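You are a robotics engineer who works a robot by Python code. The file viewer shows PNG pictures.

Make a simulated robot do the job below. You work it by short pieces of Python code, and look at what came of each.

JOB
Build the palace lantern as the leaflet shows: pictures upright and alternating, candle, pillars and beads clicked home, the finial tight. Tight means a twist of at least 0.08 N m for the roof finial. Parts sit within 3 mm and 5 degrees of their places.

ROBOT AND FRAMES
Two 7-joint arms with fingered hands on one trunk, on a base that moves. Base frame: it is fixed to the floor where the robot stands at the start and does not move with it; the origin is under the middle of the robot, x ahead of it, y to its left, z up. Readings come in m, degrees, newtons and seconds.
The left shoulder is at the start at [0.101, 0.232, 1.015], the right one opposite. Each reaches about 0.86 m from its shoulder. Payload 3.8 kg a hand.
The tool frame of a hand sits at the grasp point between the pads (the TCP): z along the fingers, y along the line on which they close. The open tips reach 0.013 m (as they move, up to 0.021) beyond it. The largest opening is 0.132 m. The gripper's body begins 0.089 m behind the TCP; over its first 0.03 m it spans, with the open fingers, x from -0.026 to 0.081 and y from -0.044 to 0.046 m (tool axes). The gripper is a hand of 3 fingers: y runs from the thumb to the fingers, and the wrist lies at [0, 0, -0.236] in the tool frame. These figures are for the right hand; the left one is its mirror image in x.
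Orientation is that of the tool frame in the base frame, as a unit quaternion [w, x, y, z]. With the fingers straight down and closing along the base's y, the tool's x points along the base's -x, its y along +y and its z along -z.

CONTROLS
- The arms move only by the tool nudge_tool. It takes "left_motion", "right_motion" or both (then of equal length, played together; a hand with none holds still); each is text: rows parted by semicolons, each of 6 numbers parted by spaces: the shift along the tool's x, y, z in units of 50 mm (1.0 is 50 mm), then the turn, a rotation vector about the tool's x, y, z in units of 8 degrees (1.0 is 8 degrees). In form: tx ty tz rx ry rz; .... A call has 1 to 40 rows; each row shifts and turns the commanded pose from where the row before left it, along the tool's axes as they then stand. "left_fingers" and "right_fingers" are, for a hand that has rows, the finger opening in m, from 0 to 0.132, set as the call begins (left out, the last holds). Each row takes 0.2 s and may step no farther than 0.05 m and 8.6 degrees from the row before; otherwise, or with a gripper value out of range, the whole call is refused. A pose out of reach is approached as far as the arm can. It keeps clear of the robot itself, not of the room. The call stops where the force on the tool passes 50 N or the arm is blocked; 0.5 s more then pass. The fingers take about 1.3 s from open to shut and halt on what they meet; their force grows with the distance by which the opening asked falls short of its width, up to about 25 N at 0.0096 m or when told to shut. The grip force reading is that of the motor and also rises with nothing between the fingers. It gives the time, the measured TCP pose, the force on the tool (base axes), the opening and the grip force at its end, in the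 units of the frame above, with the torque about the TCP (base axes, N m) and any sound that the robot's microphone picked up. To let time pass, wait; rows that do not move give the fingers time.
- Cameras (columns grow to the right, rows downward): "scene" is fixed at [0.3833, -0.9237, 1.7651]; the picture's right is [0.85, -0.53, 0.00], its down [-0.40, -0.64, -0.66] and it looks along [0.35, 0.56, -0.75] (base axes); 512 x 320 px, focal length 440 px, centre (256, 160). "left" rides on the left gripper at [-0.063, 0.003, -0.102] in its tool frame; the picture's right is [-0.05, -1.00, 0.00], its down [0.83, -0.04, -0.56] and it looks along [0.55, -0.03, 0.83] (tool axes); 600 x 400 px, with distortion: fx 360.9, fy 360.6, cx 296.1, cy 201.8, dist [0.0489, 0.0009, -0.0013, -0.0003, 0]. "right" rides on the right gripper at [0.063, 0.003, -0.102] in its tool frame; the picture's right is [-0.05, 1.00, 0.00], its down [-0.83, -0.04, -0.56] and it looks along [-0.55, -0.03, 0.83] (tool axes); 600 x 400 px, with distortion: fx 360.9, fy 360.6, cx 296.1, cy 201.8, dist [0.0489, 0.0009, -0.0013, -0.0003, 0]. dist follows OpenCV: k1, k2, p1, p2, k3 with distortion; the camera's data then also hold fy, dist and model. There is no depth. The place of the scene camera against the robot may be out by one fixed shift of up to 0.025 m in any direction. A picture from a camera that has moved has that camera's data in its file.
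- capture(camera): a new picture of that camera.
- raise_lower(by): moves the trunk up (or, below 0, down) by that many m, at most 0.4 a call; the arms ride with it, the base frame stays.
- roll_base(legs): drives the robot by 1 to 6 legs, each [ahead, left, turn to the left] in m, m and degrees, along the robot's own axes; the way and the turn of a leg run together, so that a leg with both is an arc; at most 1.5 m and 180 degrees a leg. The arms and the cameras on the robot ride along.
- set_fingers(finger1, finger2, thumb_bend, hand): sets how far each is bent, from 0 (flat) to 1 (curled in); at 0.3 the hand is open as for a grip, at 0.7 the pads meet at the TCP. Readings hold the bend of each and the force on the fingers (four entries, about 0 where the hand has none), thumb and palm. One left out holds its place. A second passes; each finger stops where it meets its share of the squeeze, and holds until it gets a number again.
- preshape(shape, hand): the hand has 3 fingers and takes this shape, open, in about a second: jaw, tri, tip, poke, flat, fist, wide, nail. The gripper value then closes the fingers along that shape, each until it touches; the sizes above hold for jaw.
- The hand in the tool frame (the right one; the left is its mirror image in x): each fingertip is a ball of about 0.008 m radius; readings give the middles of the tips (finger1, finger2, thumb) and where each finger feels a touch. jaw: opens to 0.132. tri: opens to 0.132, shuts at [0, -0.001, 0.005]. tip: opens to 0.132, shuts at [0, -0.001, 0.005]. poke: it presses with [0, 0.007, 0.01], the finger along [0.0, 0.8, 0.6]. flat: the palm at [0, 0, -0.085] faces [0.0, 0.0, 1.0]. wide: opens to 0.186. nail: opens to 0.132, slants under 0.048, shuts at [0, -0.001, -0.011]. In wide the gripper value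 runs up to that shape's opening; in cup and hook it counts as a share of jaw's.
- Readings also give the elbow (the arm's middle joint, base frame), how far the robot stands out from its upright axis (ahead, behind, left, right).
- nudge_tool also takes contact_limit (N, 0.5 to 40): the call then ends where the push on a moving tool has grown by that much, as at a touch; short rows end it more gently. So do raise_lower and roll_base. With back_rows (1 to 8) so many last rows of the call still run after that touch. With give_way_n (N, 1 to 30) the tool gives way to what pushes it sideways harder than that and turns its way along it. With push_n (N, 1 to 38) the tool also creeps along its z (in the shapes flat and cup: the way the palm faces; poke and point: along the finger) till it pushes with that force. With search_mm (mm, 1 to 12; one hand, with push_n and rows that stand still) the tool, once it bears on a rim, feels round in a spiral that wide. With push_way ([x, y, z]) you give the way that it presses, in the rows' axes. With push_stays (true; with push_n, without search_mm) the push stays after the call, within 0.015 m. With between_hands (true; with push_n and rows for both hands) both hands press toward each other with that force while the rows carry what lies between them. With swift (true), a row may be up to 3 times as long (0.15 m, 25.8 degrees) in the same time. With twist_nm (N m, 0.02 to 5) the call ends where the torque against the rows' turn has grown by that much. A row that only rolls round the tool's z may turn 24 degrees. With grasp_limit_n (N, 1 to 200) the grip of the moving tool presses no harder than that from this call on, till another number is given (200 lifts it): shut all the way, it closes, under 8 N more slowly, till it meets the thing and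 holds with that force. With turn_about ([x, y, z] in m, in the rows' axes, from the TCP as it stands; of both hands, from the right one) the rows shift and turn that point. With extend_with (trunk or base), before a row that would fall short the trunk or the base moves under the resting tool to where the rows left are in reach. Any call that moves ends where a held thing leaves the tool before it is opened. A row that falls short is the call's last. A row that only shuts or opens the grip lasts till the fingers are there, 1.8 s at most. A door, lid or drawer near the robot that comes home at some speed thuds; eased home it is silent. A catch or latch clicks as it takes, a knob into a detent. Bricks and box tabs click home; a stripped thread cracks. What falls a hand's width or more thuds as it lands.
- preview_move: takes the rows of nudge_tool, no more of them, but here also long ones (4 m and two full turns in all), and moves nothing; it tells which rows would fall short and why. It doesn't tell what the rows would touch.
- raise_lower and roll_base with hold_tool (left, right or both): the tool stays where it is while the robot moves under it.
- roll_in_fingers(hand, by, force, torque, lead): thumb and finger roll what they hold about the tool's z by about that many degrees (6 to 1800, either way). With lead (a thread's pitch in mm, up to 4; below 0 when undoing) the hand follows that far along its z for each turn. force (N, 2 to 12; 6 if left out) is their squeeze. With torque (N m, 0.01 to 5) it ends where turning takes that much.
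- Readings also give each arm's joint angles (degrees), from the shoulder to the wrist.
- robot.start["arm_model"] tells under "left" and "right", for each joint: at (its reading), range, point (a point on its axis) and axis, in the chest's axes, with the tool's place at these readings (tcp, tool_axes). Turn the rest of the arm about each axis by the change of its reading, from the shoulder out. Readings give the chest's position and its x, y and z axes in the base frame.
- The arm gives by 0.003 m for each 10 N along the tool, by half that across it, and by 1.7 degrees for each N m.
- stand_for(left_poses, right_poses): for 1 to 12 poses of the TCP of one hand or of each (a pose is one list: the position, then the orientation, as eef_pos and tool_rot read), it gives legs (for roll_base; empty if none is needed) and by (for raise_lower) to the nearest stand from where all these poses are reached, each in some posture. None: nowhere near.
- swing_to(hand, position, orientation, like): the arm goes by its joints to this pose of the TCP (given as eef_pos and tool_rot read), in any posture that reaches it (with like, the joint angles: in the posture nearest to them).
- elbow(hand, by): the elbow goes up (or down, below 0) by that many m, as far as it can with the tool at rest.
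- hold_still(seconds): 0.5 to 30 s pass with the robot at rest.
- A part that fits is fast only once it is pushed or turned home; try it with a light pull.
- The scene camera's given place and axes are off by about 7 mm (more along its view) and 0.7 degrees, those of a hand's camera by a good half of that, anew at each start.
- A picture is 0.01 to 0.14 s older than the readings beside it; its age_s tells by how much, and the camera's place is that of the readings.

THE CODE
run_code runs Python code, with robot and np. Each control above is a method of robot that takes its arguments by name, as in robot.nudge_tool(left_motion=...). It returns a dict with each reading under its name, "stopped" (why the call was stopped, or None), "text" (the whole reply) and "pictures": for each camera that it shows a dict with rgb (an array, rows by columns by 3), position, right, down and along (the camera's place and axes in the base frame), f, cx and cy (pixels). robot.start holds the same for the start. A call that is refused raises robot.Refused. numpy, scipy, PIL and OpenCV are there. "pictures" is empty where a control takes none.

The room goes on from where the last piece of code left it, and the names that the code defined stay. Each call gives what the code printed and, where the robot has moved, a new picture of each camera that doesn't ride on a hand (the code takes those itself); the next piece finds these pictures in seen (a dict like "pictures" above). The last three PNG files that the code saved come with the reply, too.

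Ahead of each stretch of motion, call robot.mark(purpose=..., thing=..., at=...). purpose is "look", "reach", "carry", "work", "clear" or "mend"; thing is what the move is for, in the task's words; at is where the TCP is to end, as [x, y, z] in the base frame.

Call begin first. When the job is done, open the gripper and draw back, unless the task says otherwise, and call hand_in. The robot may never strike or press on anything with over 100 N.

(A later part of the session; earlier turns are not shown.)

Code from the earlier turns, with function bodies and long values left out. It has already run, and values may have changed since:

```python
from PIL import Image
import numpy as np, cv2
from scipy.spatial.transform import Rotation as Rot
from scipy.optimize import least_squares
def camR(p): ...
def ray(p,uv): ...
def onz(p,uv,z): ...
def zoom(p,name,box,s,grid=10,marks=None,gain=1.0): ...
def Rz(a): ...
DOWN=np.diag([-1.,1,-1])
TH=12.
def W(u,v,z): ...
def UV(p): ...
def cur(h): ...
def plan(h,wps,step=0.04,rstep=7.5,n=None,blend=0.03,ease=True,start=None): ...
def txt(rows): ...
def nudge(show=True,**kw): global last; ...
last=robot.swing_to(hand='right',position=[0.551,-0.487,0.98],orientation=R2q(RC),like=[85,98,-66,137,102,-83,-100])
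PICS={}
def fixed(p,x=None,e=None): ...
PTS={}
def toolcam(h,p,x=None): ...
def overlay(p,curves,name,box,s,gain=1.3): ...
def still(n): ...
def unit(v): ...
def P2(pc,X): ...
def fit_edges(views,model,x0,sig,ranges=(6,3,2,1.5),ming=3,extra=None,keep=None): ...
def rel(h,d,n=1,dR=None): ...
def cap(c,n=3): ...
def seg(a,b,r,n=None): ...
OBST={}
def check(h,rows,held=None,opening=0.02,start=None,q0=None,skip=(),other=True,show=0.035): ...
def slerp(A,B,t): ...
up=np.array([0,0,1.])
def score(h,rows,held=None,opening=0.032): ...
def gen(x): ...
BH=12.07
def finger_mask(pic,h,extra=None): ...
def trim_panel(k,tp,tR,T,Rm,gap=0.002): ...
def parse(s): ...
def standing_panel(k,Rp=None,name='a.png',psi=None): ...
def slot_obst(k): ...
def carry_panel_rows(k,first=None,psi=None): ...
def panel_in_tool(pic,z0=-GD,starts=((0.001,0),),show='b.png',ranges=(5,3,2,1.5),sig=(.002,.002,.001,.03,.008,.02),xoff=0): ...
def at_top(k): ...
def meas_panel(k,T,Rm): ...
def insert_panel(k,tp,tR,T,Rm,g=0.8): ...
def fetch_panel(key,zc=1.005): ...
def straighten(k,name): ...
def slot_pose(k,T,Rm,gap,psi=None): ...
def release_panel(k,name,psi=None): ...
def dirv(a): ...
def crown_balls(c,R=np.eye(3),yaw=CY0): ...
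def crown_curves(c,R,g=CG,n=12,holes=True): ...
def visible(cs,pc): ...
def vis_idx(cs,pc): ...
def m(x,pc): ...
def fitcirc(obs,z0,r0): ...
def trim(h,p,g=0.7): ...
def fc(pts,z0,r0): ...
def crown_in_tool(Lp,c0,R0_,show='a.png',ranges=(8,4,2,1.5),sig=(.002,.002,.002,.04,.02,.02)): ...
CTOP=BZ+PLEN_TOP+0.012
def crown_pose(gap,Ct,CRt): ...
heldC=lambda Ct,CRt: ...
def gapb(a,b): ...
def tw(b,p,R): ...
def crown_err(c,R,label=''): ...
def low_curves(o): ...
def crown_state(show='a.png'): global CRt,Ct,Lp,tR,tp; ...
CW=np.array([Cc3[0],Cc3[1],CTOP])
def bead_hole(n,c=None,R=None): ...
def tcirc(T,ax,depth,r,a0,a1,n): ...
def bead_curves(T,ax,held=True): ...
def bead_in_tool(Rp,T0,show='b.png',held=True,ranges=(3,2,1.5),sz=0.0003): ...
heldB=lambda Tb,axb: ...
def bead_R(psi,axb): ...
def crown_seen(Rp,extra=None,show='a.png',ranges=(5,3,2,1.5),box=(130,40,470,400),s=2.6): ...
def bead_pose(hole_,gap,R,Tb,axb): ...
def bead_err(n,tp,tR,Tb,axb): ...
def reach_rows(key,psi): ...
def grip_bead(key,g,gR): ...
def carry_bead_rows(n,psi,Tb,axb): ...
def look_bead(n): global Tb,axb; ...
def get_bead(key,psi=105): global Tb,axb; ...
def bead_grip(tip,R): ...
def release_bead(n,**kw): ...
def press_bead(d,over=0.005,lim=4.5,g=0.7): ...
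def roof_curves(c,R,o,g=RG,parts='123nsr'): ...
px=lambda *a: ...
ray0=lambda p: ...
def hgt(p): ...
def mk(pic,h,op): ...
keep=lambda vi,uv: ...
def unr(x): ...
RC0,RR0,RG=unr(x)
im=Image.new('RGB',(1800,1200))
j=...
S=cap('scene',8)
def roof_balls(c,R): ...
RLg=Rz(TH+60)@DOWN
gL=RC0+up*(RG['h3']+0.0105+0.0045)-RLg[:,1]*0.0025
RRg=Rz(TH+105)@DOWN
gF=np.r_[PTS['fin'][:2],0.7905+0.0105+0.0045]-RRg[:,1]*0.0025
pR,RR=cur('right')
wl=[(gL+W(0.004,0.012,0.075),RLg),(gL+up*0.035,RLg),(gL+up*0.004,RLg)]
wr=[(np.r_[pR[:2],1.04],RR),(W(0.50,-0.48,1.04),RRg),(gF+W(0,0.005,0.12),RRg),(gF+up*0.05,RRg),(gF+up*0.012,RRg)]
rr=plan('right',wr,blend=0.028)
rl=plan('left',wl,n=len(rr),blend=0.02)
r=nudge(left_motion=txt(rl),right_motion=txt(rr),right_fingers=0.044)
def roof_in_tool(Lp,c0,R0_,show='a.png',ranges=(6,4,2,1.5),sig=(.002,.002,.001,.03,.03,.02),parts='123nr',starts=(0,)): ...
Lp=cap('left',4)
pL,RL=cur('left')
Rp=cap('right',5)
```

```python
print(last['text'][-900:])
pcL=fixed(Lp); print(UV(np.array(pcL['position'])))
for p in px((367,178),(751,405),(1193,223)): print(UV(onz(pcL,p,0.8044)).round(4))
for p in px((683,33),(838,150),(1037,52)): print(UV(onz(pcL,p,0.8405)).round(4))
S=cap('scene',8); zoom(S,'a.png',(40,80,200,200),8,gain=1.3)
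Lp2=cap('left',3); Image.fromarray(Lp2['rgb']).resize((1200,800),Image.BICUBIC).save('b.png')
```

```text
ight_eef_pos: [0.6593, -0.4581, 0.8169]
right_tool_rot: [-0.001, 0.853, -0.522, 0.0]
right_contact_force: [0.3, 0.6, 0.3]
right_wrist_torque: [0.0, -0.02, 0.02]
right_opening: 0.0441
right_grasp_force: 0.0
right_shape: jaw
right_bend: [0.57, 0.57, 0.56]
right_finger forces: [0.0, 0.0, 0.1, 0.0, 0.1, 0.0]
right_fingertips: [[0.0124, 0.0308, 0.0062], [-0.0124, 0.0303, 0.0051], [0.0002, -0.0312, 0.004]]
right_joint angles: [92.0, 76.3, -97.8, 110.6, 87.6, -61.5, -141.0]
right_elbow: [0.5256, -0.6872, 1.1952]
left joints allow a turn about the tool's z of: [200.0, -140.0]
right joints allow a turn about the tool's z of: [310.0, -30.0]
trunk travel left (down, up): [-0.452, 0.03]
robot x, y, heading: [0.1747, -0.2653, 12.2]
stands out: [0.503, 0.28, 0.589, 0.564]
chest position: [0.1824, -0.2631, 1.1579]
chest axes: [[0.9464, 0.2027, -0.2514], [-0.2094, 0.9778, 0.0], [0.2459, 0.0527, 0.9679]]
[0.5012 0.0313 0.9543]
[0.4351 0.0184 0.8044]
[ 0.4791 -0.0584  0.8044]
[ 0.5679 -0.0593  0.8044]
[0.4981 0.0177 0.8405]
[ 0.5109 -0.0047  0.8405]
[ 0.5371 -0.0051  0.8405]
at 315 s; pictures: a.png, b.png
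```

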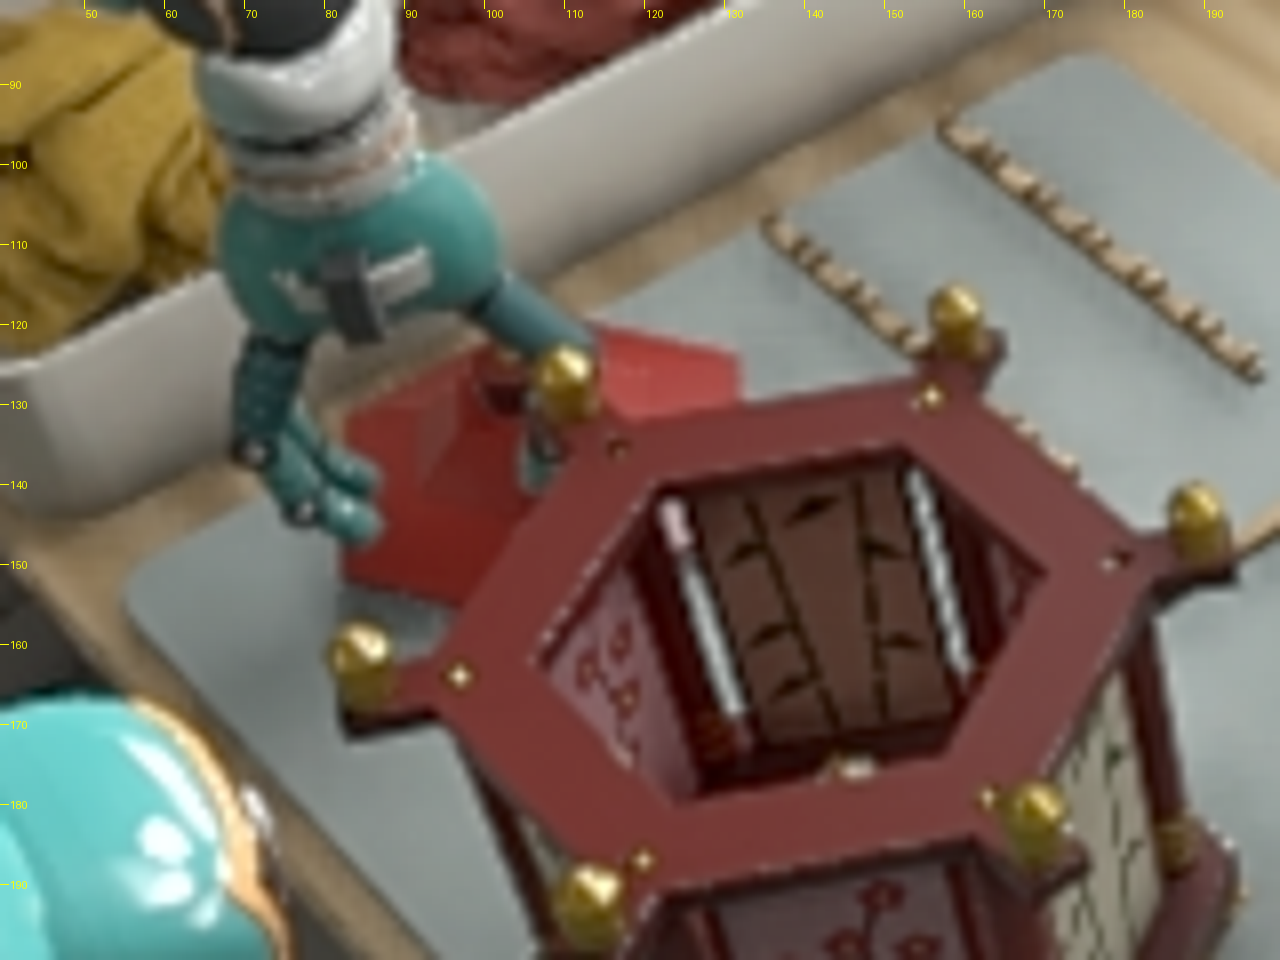

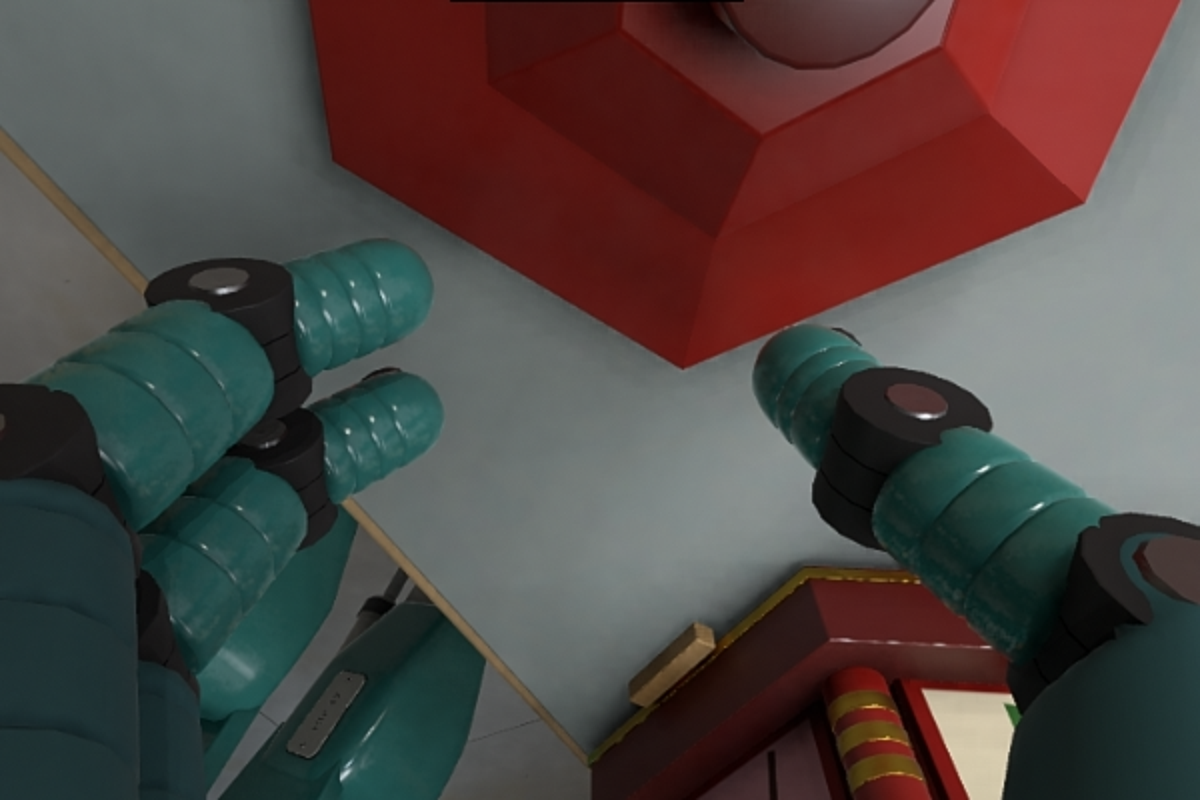

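```python
RC1=W(0.5239,0.0179,0.8044); pL,RL=cur('left')
Rt,RRt=roof_in_tool(Lp,RL.T@(RC1-pL),RL.T@Rz(TH-0.5),sig=(.002,.002,.0003,.003,.003,.02),parts='123r')
RC1=pL+RL@Rt; RR1=RL@RRt; print(UV(RC1),Rot.from_matrix(RR1).as_rotvec(degrees=True))
OBST['roof']=roof_balls(RC1,RR1)
tc=toolcam('right',Rp); pR,RR=cur('right'); ax=RR.T@np.array([0,0,-1.0]); ztip=(RR.T@(PTS['fin']-pR))[2]
def onplane(tc,uv,P0,ax):
    o=np.array(tc['position']); d_=ray(tc,uv); d_=d_[1] if isinstance(d_,tuple) else d_; return o+d_*((P0-o)@ax)/(d_@ax)
tipF=onplane(tc,(311,230.7),np.array([0,0,ztip]),ax); print(tipF*1000, RR.T@(PTS['fin']-pR)*1000)
def fc(pts,d0,r0):
    s=least_squares(lambda x:[(np.linalg.norm(onplane(tc,uv,tipF+ax*x[0],ax)-tipF-ax*x[0])-x[1])*1000 for uv in pts],[d0,r0],x_scale=0.001); print('depth %.1f r %.1f'%(s.x[0]*1000,s.x[1]*1000),np.round(s.fun,1)); return s.x
fc([(309,168.2),(278.3,198),(340.7,199),(287,179),(332,179),(282,212),(337,212)],0.02,0.0105)
fc([(308,146),(270.5,177),(345.3,177),(282,154),(334,154.5),(275,192),(342,191)],0.033,0.014)
fc([(309,129.3),(299,129.3),(318,130),(284,137),(332,138.5),(274.5,151)],0.047,0.014)
```

```text
roof change mm [-1.8 -3.   0.6] deg [ 0.01  0.23 -0.06] sd [0.08 0.1  0.07] (0.23, 60, 63) neck mid [-59.4 -22.7   7.7]
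[0.5273 0.0178 0.8038] [-0.2116  0.0843 11.5575]
[ -0.8483   3.7715 -21.1549] [  0.5149   3.8088 -21.1494]
depth 17.9 r 11.2 [ 0.8 -0.5 -0.1 -0.3 -0.3 -0.   0.5]
depth 30.8 r 14.0 [-0.2  0.1  0.   0.3 -0.1 -0.3  0.2]
depth 46.3 r 13.9 [-0.2  0.1  0.1  0.  -0.  -0. ]
at 315 s; pictures: a.png
```

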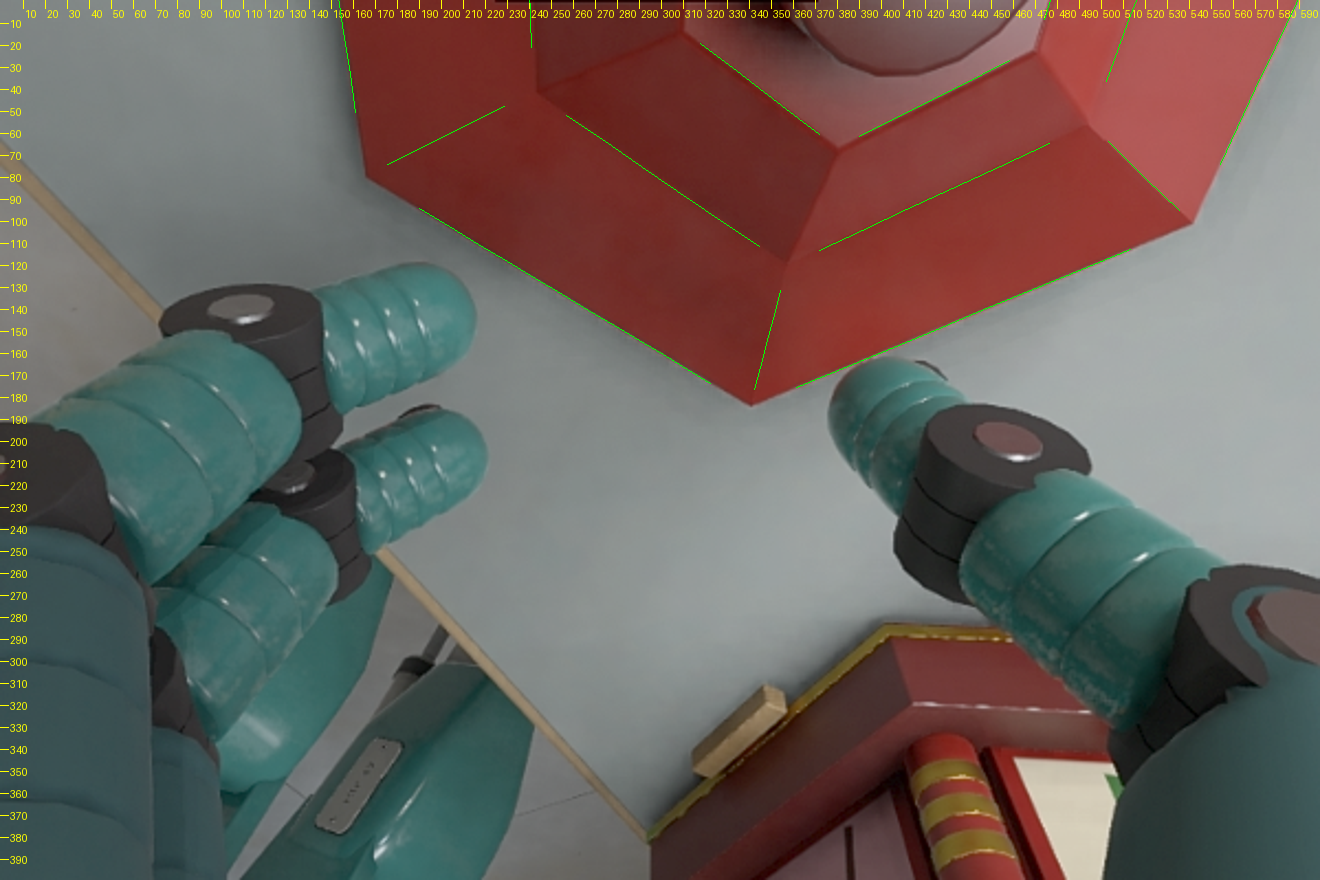

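```python
gL=np.r_[RC1[:2],0.8044+RG['h3']+0.0105+0.0045]-RLg[:,1]*0.0025
wl=[(gL+RLg[:,0]*0.034+up*0.007,RLg),(gL+RLg[:,0]*0.012+up*0.005,RLg),(gL+up*0.002,RLg)]
rl=plan('left',wl,blend=0.012,n=5); check('left',rl,opening=0.05,other=False)
dF=tipF+ax*0.0365-np.array([-0.0003,0.003,0.0045]); print(dF*1000)
rr=plan('right',[(pR+RR@dF,RRg)],n=len(rl))
robot.mark(purpose='mend',thing='roof',at=gL.tolist())
r=nudge(left_motion=txt(rl),right_motion=txt(rr)); assert not r['stopped']
Lp=cap('left',4); pL,RL=cur('left'); Rt,RRt=roof_in_tool(Lp,RL.T@(RC1-pL),RL.T@RR1,sig=(.002,.002,.001,.005,.005,.01))
def fin_curves(T,ax,held=True):
    cs=[tcirc(T,ax,0,0.001,0,360,8),tcirc(T,ax,0.0179,0.0112,-100,100,16)]
    if held: return cs+[tcirc(T,ax,0.0308,0.014,-65,20,9),tcirc(T,ax,0.0463,0.0139,-55,15,8)]
    return cs+[tcirc(T,ax,0.0308,0.014,-100,100,16),tcirc(T,ax,0.0463,0.0139,-65,65,12)]
def fin_in_tool(Rp,T0,show='b.png',held=True,ranges=(3,2,1.5),sz=0.0005,a0=(0,0)):
    tc=toolcam('right',Rp); un=lambda x:(T0+x[:3],unit(np.array([x[3],x[4],1.0])))
    res=[fit_edges([tc],lambda x,pc:fin_curves(*un(x),held),[a,b,0,a0[0],a0[1]],[.002,.002,sz,.03,.03],ranges=ranges,ming=1.2) for a in (-0.001,0,0.001) for b in (-0.001,0,0.001)]
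    x,sd,q=max(res,key=lambda r:r[2][1]-5*r[2][0]); T,ax=un(x)
    print('finial tip mm',(T*1000).round(1),'tilt deg',np.degrees(x[3:]).round(1),'foot',((T+ax*0.0465)*1000).round(1),q)
    if show: overlay(Rp,[(P2(tc,c),(0,255,0)) for c in fin_curves(T,ax,held)],show,(220,110,400,270),5.5,gain=1.4)
    return T,ax
Rp=cap('right',4); Tf,axf=fin_in_tool(Rp,tipF-RR.T@(cur('right')[0]-pR),held=False,ranges=(5,3,2,1.5))
```

```text
5 rows; clear mm: {'hand-roof': (8, 4)} | q [ 67.  81. -62. 116. -95.  79.  21.] elb [0.324 0.225 1.154] ikerr 0.0
[-0.5102  0.8338 10.845 ]
left p [0.514  0.1271 0.8603] uv [0.5292 0.0175] F [0.6, -0.2, 1.0] T [0.0, -0.01, 0.01] open 0.0503 g 0.0 q [ 67  81 -61 116 -96  79  21] elb [0.323 0.226 1.156]
right p [ 0.6586 -0.4587  0.8073] uv [ 0.5488 -0.5856] F [-0.2, -0.1, -0.2] T [-0.01, -0.04, -0.03] open 0.0441 g 0.0 q [  91   76  -98  110   87  -60 -141] elb [ 0.372 -0.782  1.191]
  >> left joints allow a turn about the tool's z of: [190.0, -150.0] | right joints allow a turn about the tool's z of: [310.0, -30.0]
roof change mm [ 0.2 -0.1 -0.7] deg [-0.11 -0.62  0.07] sd [0.06 0.06 0.06] (0.36, 89, 119) neck mid [0.8 1.7 9.2]
finial tip mm [ -1.2   3.8 -30.3] tilt deg [0.1 0. ] foot [-1.2  3.8 16.2] (0.31, 45, 52)
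at 316 s; pictures: scene, a.png, b.png
```

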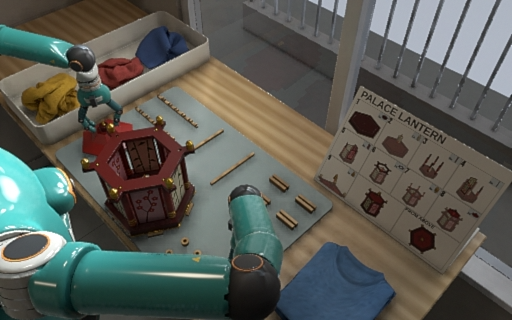

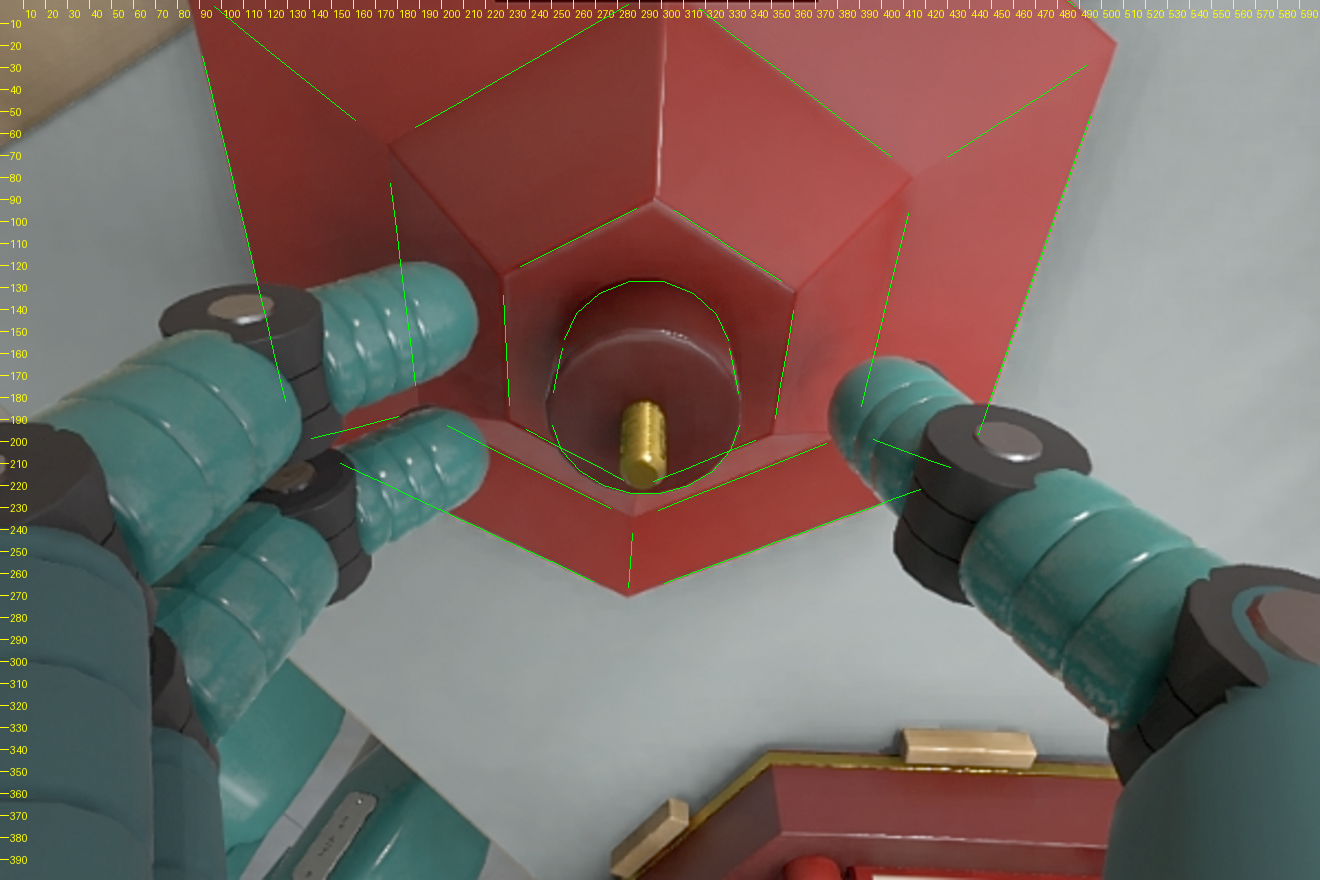

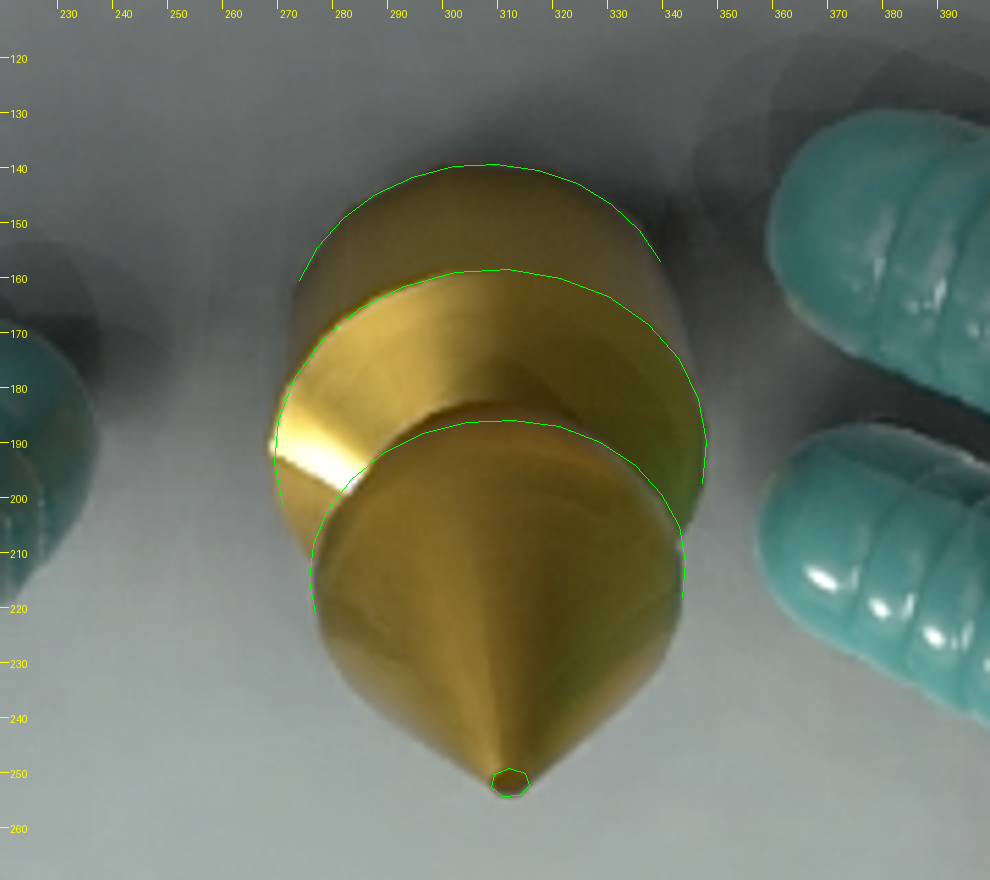

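```python
eL=np.array([0.0008,-0.0008,0.0047])*0.85; eR=np.array([-0.0009,0.0006,0.002])*0.75
pL,RL=cur('left'); pR,RR=cur('right')
r=nudge(left_motion=txt([np.r_[eL/0.05,0,0,0]]),right_motion=txt([np.r_[eR/0.05,0,0,0]]))
Rt,RRt=roof_in_tool(cap('left'),Rt-RL.T@(cur('left')[0]-pL),RRt,sig=(.002,.002,.001,.005,.005,.01),show=None)
Tf,axf=fin_in_tool(cap('right'),Tf-RR.T@(cur('right')[0]-pR),held=False,show=None)
nm=Rt+RRt[:,2]*0.0466; assert abs(nm[2]-0.0045)<0.002 and abs(nm[0])<0.002 and abs(Tf[0])<0.002
robot.mark(purpose='reach',thing='finial',at=cur('right')[0].tolist())
r=nudge(right_motion=still(2),right_fingers=0.0,grasp_limit_n=7); print(last['right_finger forces'],last['right_fingertips'])
robot.mark(purpose='reach',thing='roof',at=cur('left')[0].tolist())
r=nudge(left_motion=still(3),left_fingers=0.0,grasp_limit_n=200); print(last['left_finger forces'],last['left_fingertips'],last['right_finger forces'])
Rt,RRt=roof_in_tool(cap('left'),Rt,RRt); Tf,axf=fin_in_tool(cap('right'),Tf)
```

```text
left p [0.5152 0.1265 0.8558] uv [0.5302 0.0166] F [0.0, -0.6, -0.1] T [0.0, 0.0, 0.01] open 0.0503 g 0.1 q [ 67  81 -61 116 -96  79  21] elb [0.322 0.224 1.149]
right p [ 0.6599 -0.4594  0.8067] uv [ 0.55   -0.5866] F [0.8, -1.5, 2.3] T [-0.06, 0.07, 0.01] open 0.044 g 0.1 q [  91   76  -98  110   86  -61 -140] elb [ 0.374 -0.781  1.191]
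  >> left joints allow a turn about the tool's z of: [190.0, -150.0] | right joints allow a turn about the tool's z of: [310.0, -30.0]
roof change mm [-0.1 -0.3  0.1] deg [ 0.1  -0.01  0.05] sd [0.06 0.06 0.07] (0.34, 83, 116) neck mid [0.5 2.7 4.7]
finial tip mm [ -0.9   3.3 -30.6] tilt deg [0.3 0. ] foot [-0.7  3.3 15.9] (0.32, 46, 52)
right p [ 0.6598 -0.4591  0.8063] uv [ 0.5499 -0.5862] F [0.7, -0.3, 0.4] T [0.01, -0.01, 0.03] open 0.022 g 6.9 q [  91   76  -98  110   86  -60 -140] elb [ 0.375 -0.78   1.191]
  >> right joints allow a turn about the tool's z of: [310.0, -30.0]
[3.9, 2.7, 0.0, 0.0, 5.7, 0.0] [[0.012, 0.0187, 0.0044], [-0.0118, 0.0169, 0.0058], [0.0, -0.0196, 0.0028]]
left p [0.5151 0.1265 0.8557] uv [0.5301 0.0166] F [-0.3, -0.6, 0.0] T [0.0, 0.0, 0.0] open 0.021 g 16.9 q [ 67  81 -61 116 -96  79  22] elb [0.322 0.224 1.149]
  >> left joints allow a turn about the tool's z of: [190.0, -150.0]
[7.7, 7.5, 0.0, 0.0, 15.1, 0.1] [[-0.0122, 0.018, 0.005], [0.012, 0.0179, 0.005], [-0.0003, -0.0177, 0.0023]] [4.2, 2.5, 0.1, 0.1, 5.7, 0.0]
roof change mm [-0.1 -0.1 -0.4] deg [0.26 0.08 0.33] sd [0.07 0.07 0.07] (0.28, 72, 87) neck mid [0.4 2.6 4.4]
finial tip mm [  0.1   1.3 -30.5] tilt deg [ 0.  -0.3] foot [ 0.1  1.1 16. ] (0.3, 34, 41)
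at 320 s; pictures: scene, a.png, b.png
```

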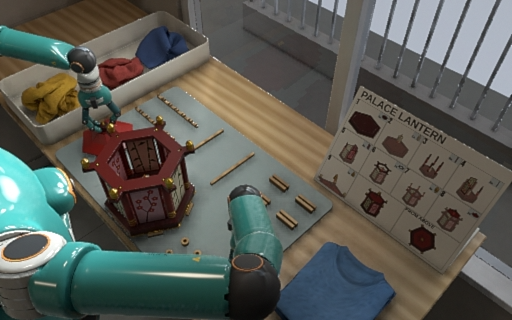

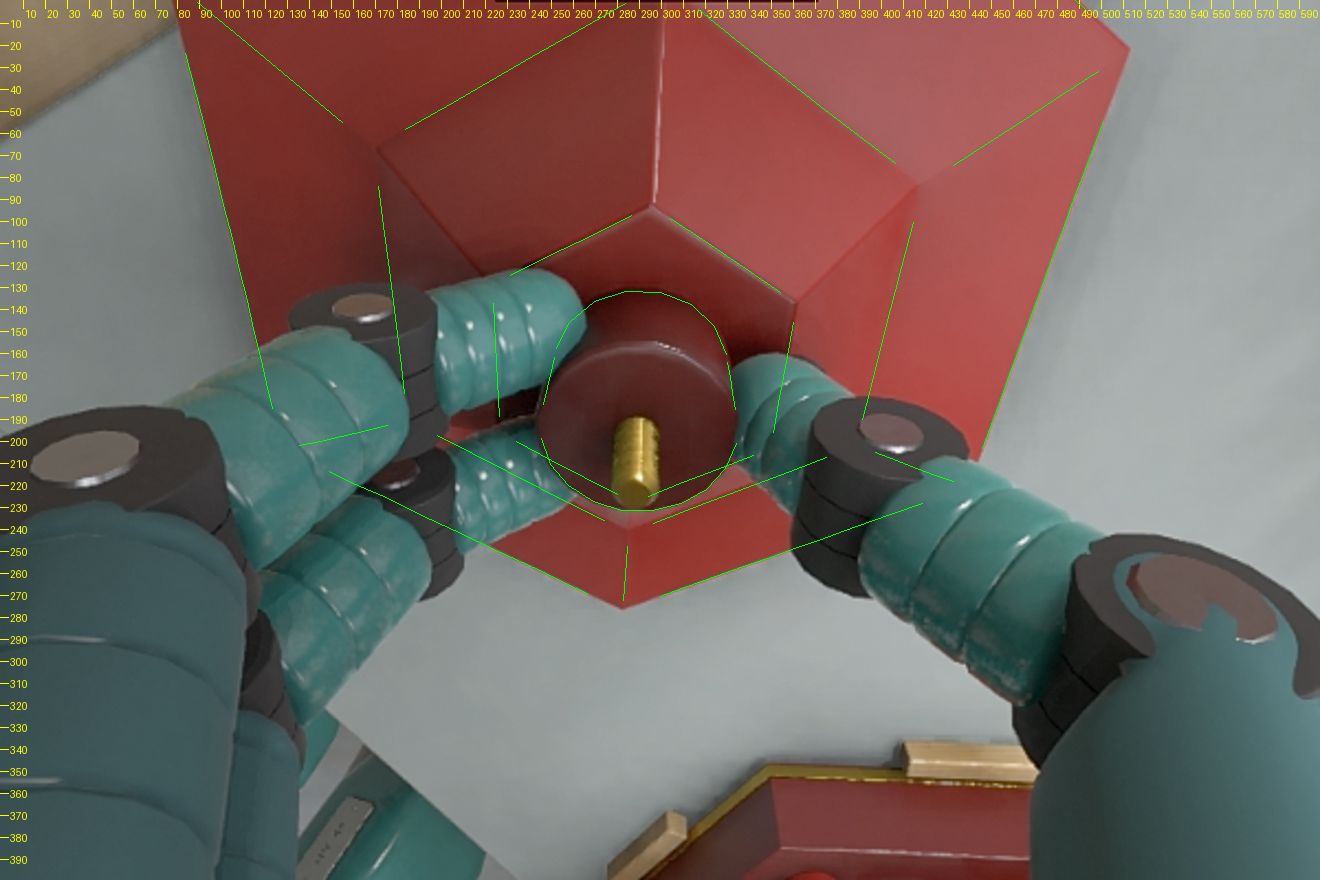

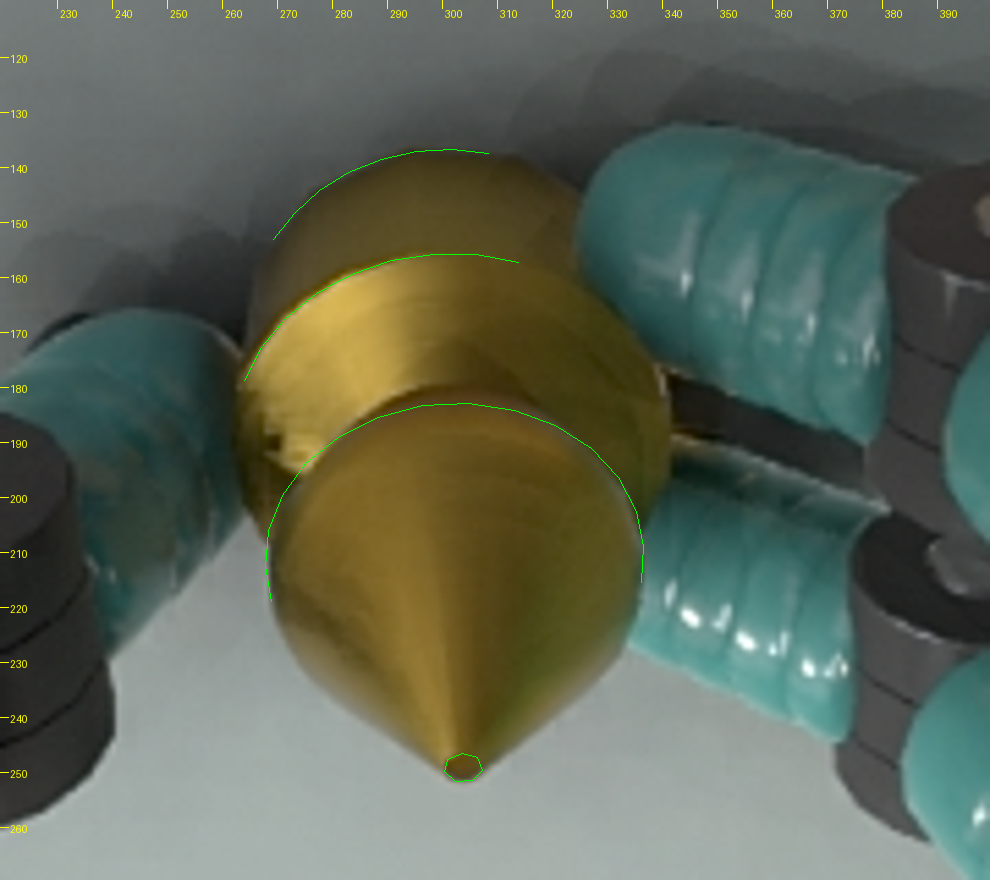

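```python
del OBST['roof'], OBST['fin']
pL,RL=cur('left'); pR,RR=cur('right')
robot.mark(purpose='carry',thing='roof',at=[float(CW[0]),float(CW[1]),float(CTOP+0.055)])
r=nudge(left_motion=txt(plan('left',[(pL+up*0.04,RL)],n=4)),right_motion=txt(plan('right',[(pR+up*0.04,RR)],n=4)))
print(last['left_finger forces'],last['left_fingertips'],last['right_finger forces'])
Rt0,RRt0=Rt,RRt
Rt,RRt=roof_in_tool(cap('left'),Rt,RRt,starts=(0,2,-2,4,-4)); Tf,axf=fin_in_tool(cap('right'),Tf)
S=cap('scene',8); zoom(S,'c.png',(50,80,170,170),9,gain=1.4)
```

```text
left p [0.5132 0.1267 0.897 ] uv [0.5283 0.0172] F [0.3, 0.6, -1.5] T [-0.03, -0.04, 0.0] open 0.0203 g 25.1 q [ 70  83 -58 118 -92  83  21] elb [0.323 0.227 1.169]
right p [ 0.6573 -0.4572  0.8464] uv [ 0.5479 -0.5839] F [-0.2, 0.5, -0.3] T [0.01, 0.01, 0.0] open 0.0213 g 6.9 q [  94   78  -96  113   90  -65 -141] elb [ 0.364 -0.786  1.209]
  >> left joints allow a turn about the tool's z of: [190.0, -150.0] | right joints allow a turn about the tool's z of: [310.0, -30.0]
[11.2, 10.9, 0.0, 0.0, 21.6, 0.0] [[-0.0122, 0.018, 0.005], [0.012, 0.0179, 0.005], [-0.0003, -0.0177, 0.0023]] [2.8, 2.7, 0.1, 0.1, 5.5, 0.0]
roof change mm [ 0.   0.2 -0. ] deg [ 0.8  -0.28  0.26] sd [0.08 0.07 0.07] (0.26, 66, 85) neck mid [0.4 2.8 4.3]
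finial tip mm [  0.4   1.7 -30.2] tilt deg [-0.6 -0.6] foot [-0.1  1.2 16.3] (0.28, 37, 41)
at 321 s; pictures: scene, a.png, b.png, c.png
```

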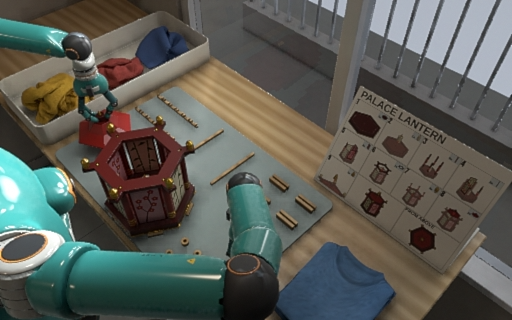

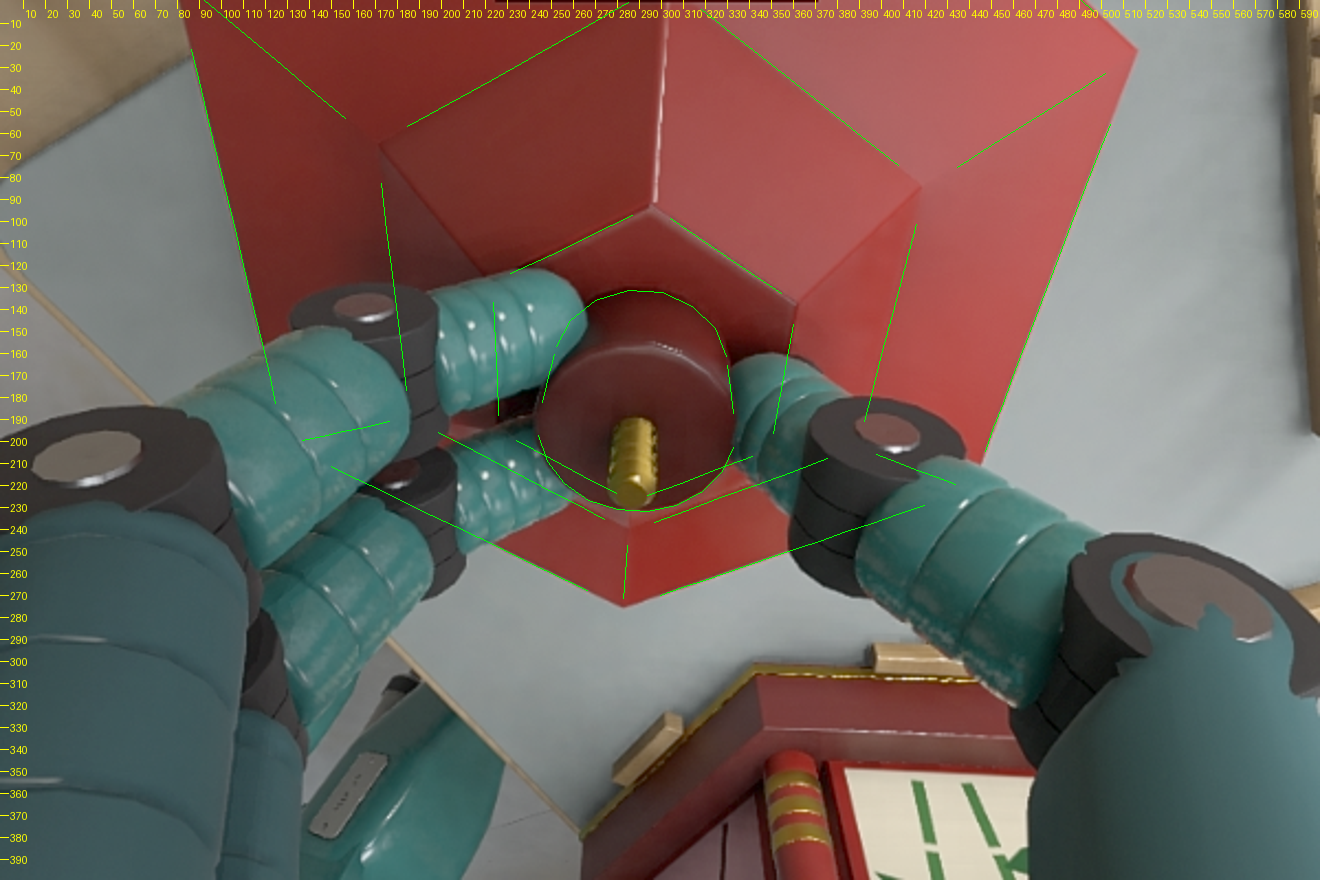

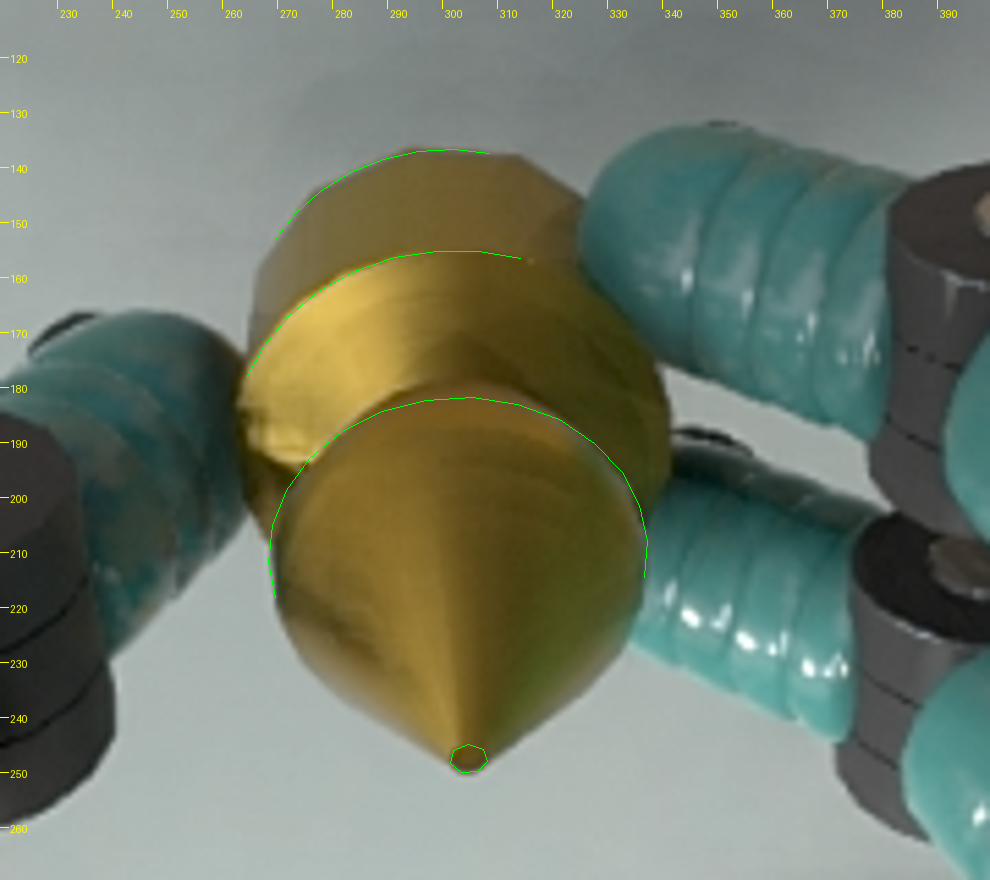

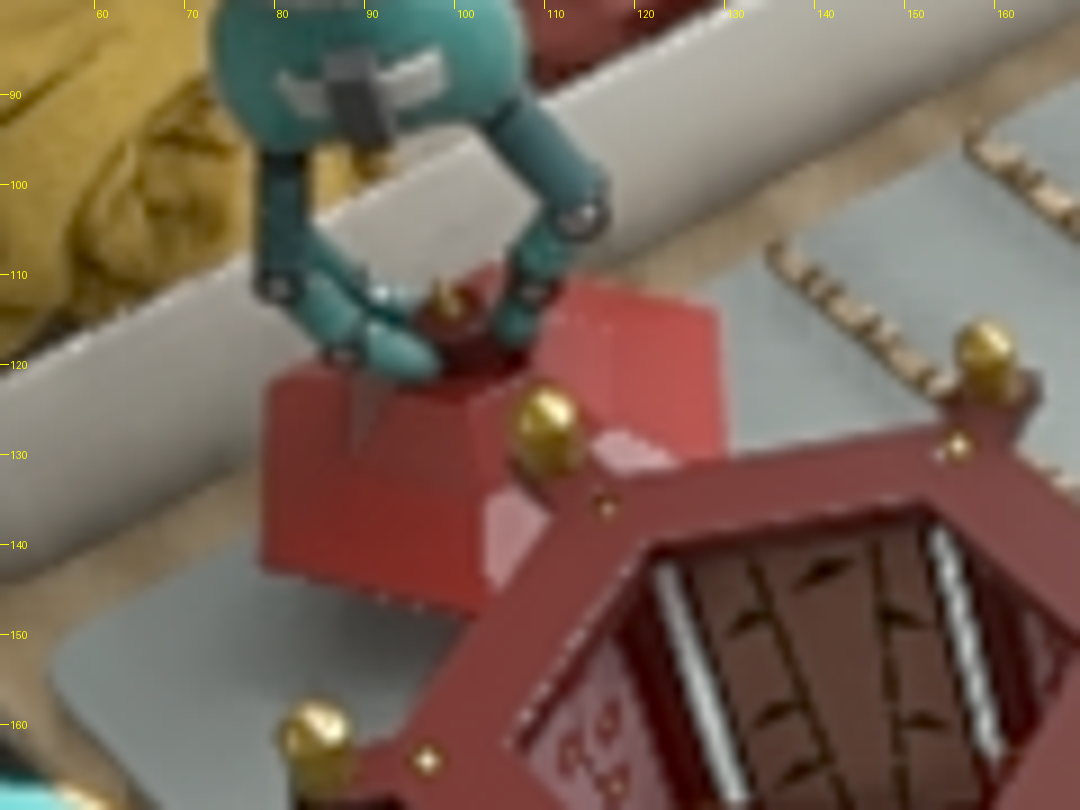

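```python
def roof_pose(h,Rt,RRt,turn):
    Rw=Rz(BH+turn); R=Rw@RRt.T; return np.array([CW[0],CW[1],CTOP+h])-R@Rt,R
pL,RL=cur('left'); pR,RR=cur('right'); heldR=roof_balls(Rt,RRt)
opts={}
for turn in (-30,30):
    hp,hR=roof_pose(0.019,Rt,RRt,turn); d_=unit(np.r_[(hp-pL)[:2],0])
    wl=[(pL+up*0.10,RL),(np.r_[pL[:2],1.088]+d_*0.035,slerp(RL,hR,0.2)),(np.r_[hp[:2],1.088]-d_*0.008,hR),(hp,hR)]
    rl=plan('left',wl,blend=0.025,step=0.036); check('left',rl,heldR,opening=0.024,other=False); print(score('left',rl,heldR,0.024)); opts[turn]=rl
wait=W(0.55,-0.462,1.012); wr=[(pR+up*0.08,RR),(wait+W(0,-0.03,-0.005),RR),(wait,RR)]
heldF=lambda T,ax: np.r_[seg(T+ax*0.012,T+ax*0.02,0.011),seg(T+ax*0.03,T+ax*0.034,0.015)]
rr=plan('right',wr,n=len(rl)); check('right',rr,heldF(Tf,axf),opening=0.024,other=False)
for turn in opts: print(turn,robot.preview_move(left_motion=txt(opts[turn]),right_motion=txt(plan('right',wr,n=len(opts[turn]))))['text'].split('\n')[0])
```

```text
15 rows; clear mm: {'held-box': (30, 1), 'held-Pr': (16, 15), 'held-Pfr': (16, 15), 'held-Pnr': (16, 15), 'held-Pfl': (16, 15), 'held-Pnl': (16, 15), 'held-Pl': (16, 15), 'held-S5': (29, 15), 'held-S3': (29, 15), 'held-S1': (29, 15), 'held-S0': (29, 15), 'held-S2': (29, 15), 'held-S4': (29, 15), 'held-crown': (7, 15), 'held-Br': (28, 15), 'held-Bnr': (28, 15), 'held-Bfr': (28, 15), 'held-Bfl': (27, 15), 'held-Bl': (21, 8), 'held-Bnl': (27, 15)} | q [105.  41. -59. 110. -78. 103.  35.] elb [0.479 0.018 1.214] ikerr 0.0
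{'n': 15, 'dq': 6, 'mg': 10, 'mgend': 12, 'clr': 7, 'ik': np.float64(0.0), 'ez': np.float64(1.21)}
15 rows; clear mm: {'held-box': (30, 1), 'held-Pr': (16, 15), 'held-Pfr': (16, 15), 'held-Pnr': (16, 15), 'held-Pfl': (16, 15), 'held-Pnl': (16, 15), 'held-Pl': (16, 15), 'held-S5': (29, 15), 'held-S3': (29, 15), 'held-S1': (29, 15), 'held-S0': (29, 15), 'held-S2': (29, 15), 'held-S4': (29, 15), 'held-crown': (7, 15), 'held-Br': (28, 15), 'held-Bnr': (28, 15), 'held-Bfr': (28, 15), 'held-Bfl': (27, 15), 'held-Bl': (21, 8), 'held-Bnl': (27, 15)} | q [106.  43. -62. 111. -76. 100.  93.] elb [0.476 0.026 1.224] ikerr 0.0
{'n': 15, 'dq': 9, 'mg': 10, 'mgend': 15, 'clr': 7, 'ik': np.float64(0.0), 'ez': np.float64(1.22)}
15 rows; clear mm: {} | q [ 114.   68.  -86.  113.  107.  -83. -128.] elb [ 0.407 -0.724  1.276] ikerr 0.0
-30 every row is in reach
30 every row is in reach
at 321 s; pictures: scene
```

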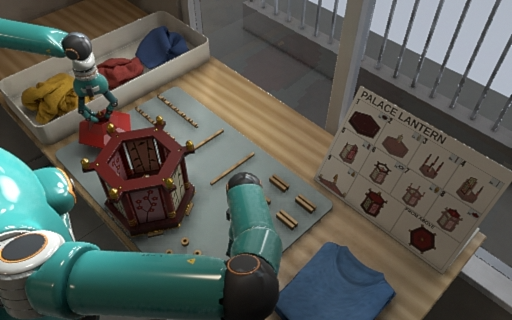

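```python
TURN=30; rl=opts[TURN]; rr=plan('right',wr,n=len(rl))
r=nudge(left_motion=txt(rl),right_motion=txt(rr)); assert not r['stopped']
Lp=cap('left',5); Rt,RRt=roof_in_tool(Lp,Rt,RRt)
Rp=cap('right',5); Image.fromarray(Rp['rgb']).resize((1320,880),Image.BICUBIC).save('b.png')
```

```text
left p [ 0.537  -0.1606  1.0447] uv [ 0.4919 -0.2687] F [-0.2, -0.7, -1.2] T [-0.03, 0.01, 0.02] open 0.0203 g 24.4 q [110  46 -66 111 -74  95  92] elb [0.471 0.028 1.243]
right p [ 0.6349 -0.3381  1.0104] uv [ 0.5507 -0.4627] F [0.6, -0.1, -1.0] T [0.01, -0.02, 0.02] open 0.0207 g 6.7 q [ 116   68  -88  112  108  -82 -129] elb [ 0.406 -0.721  1.279]
  >> left joints allow a turn about the tool's z of: [260.0, -80.0] | right joints allow a turn about the tool's z of: [320.0, -40.0]
roof change mm [-0.2 -0.1 -0.1] deg [0.16 0.2  0.02] sd [0.09 0.08 0.07] (0.53, 74, 89) neck mid [0.2 2.7 4.3]
at 325 s; pictures: scene, a.png, b.png
```

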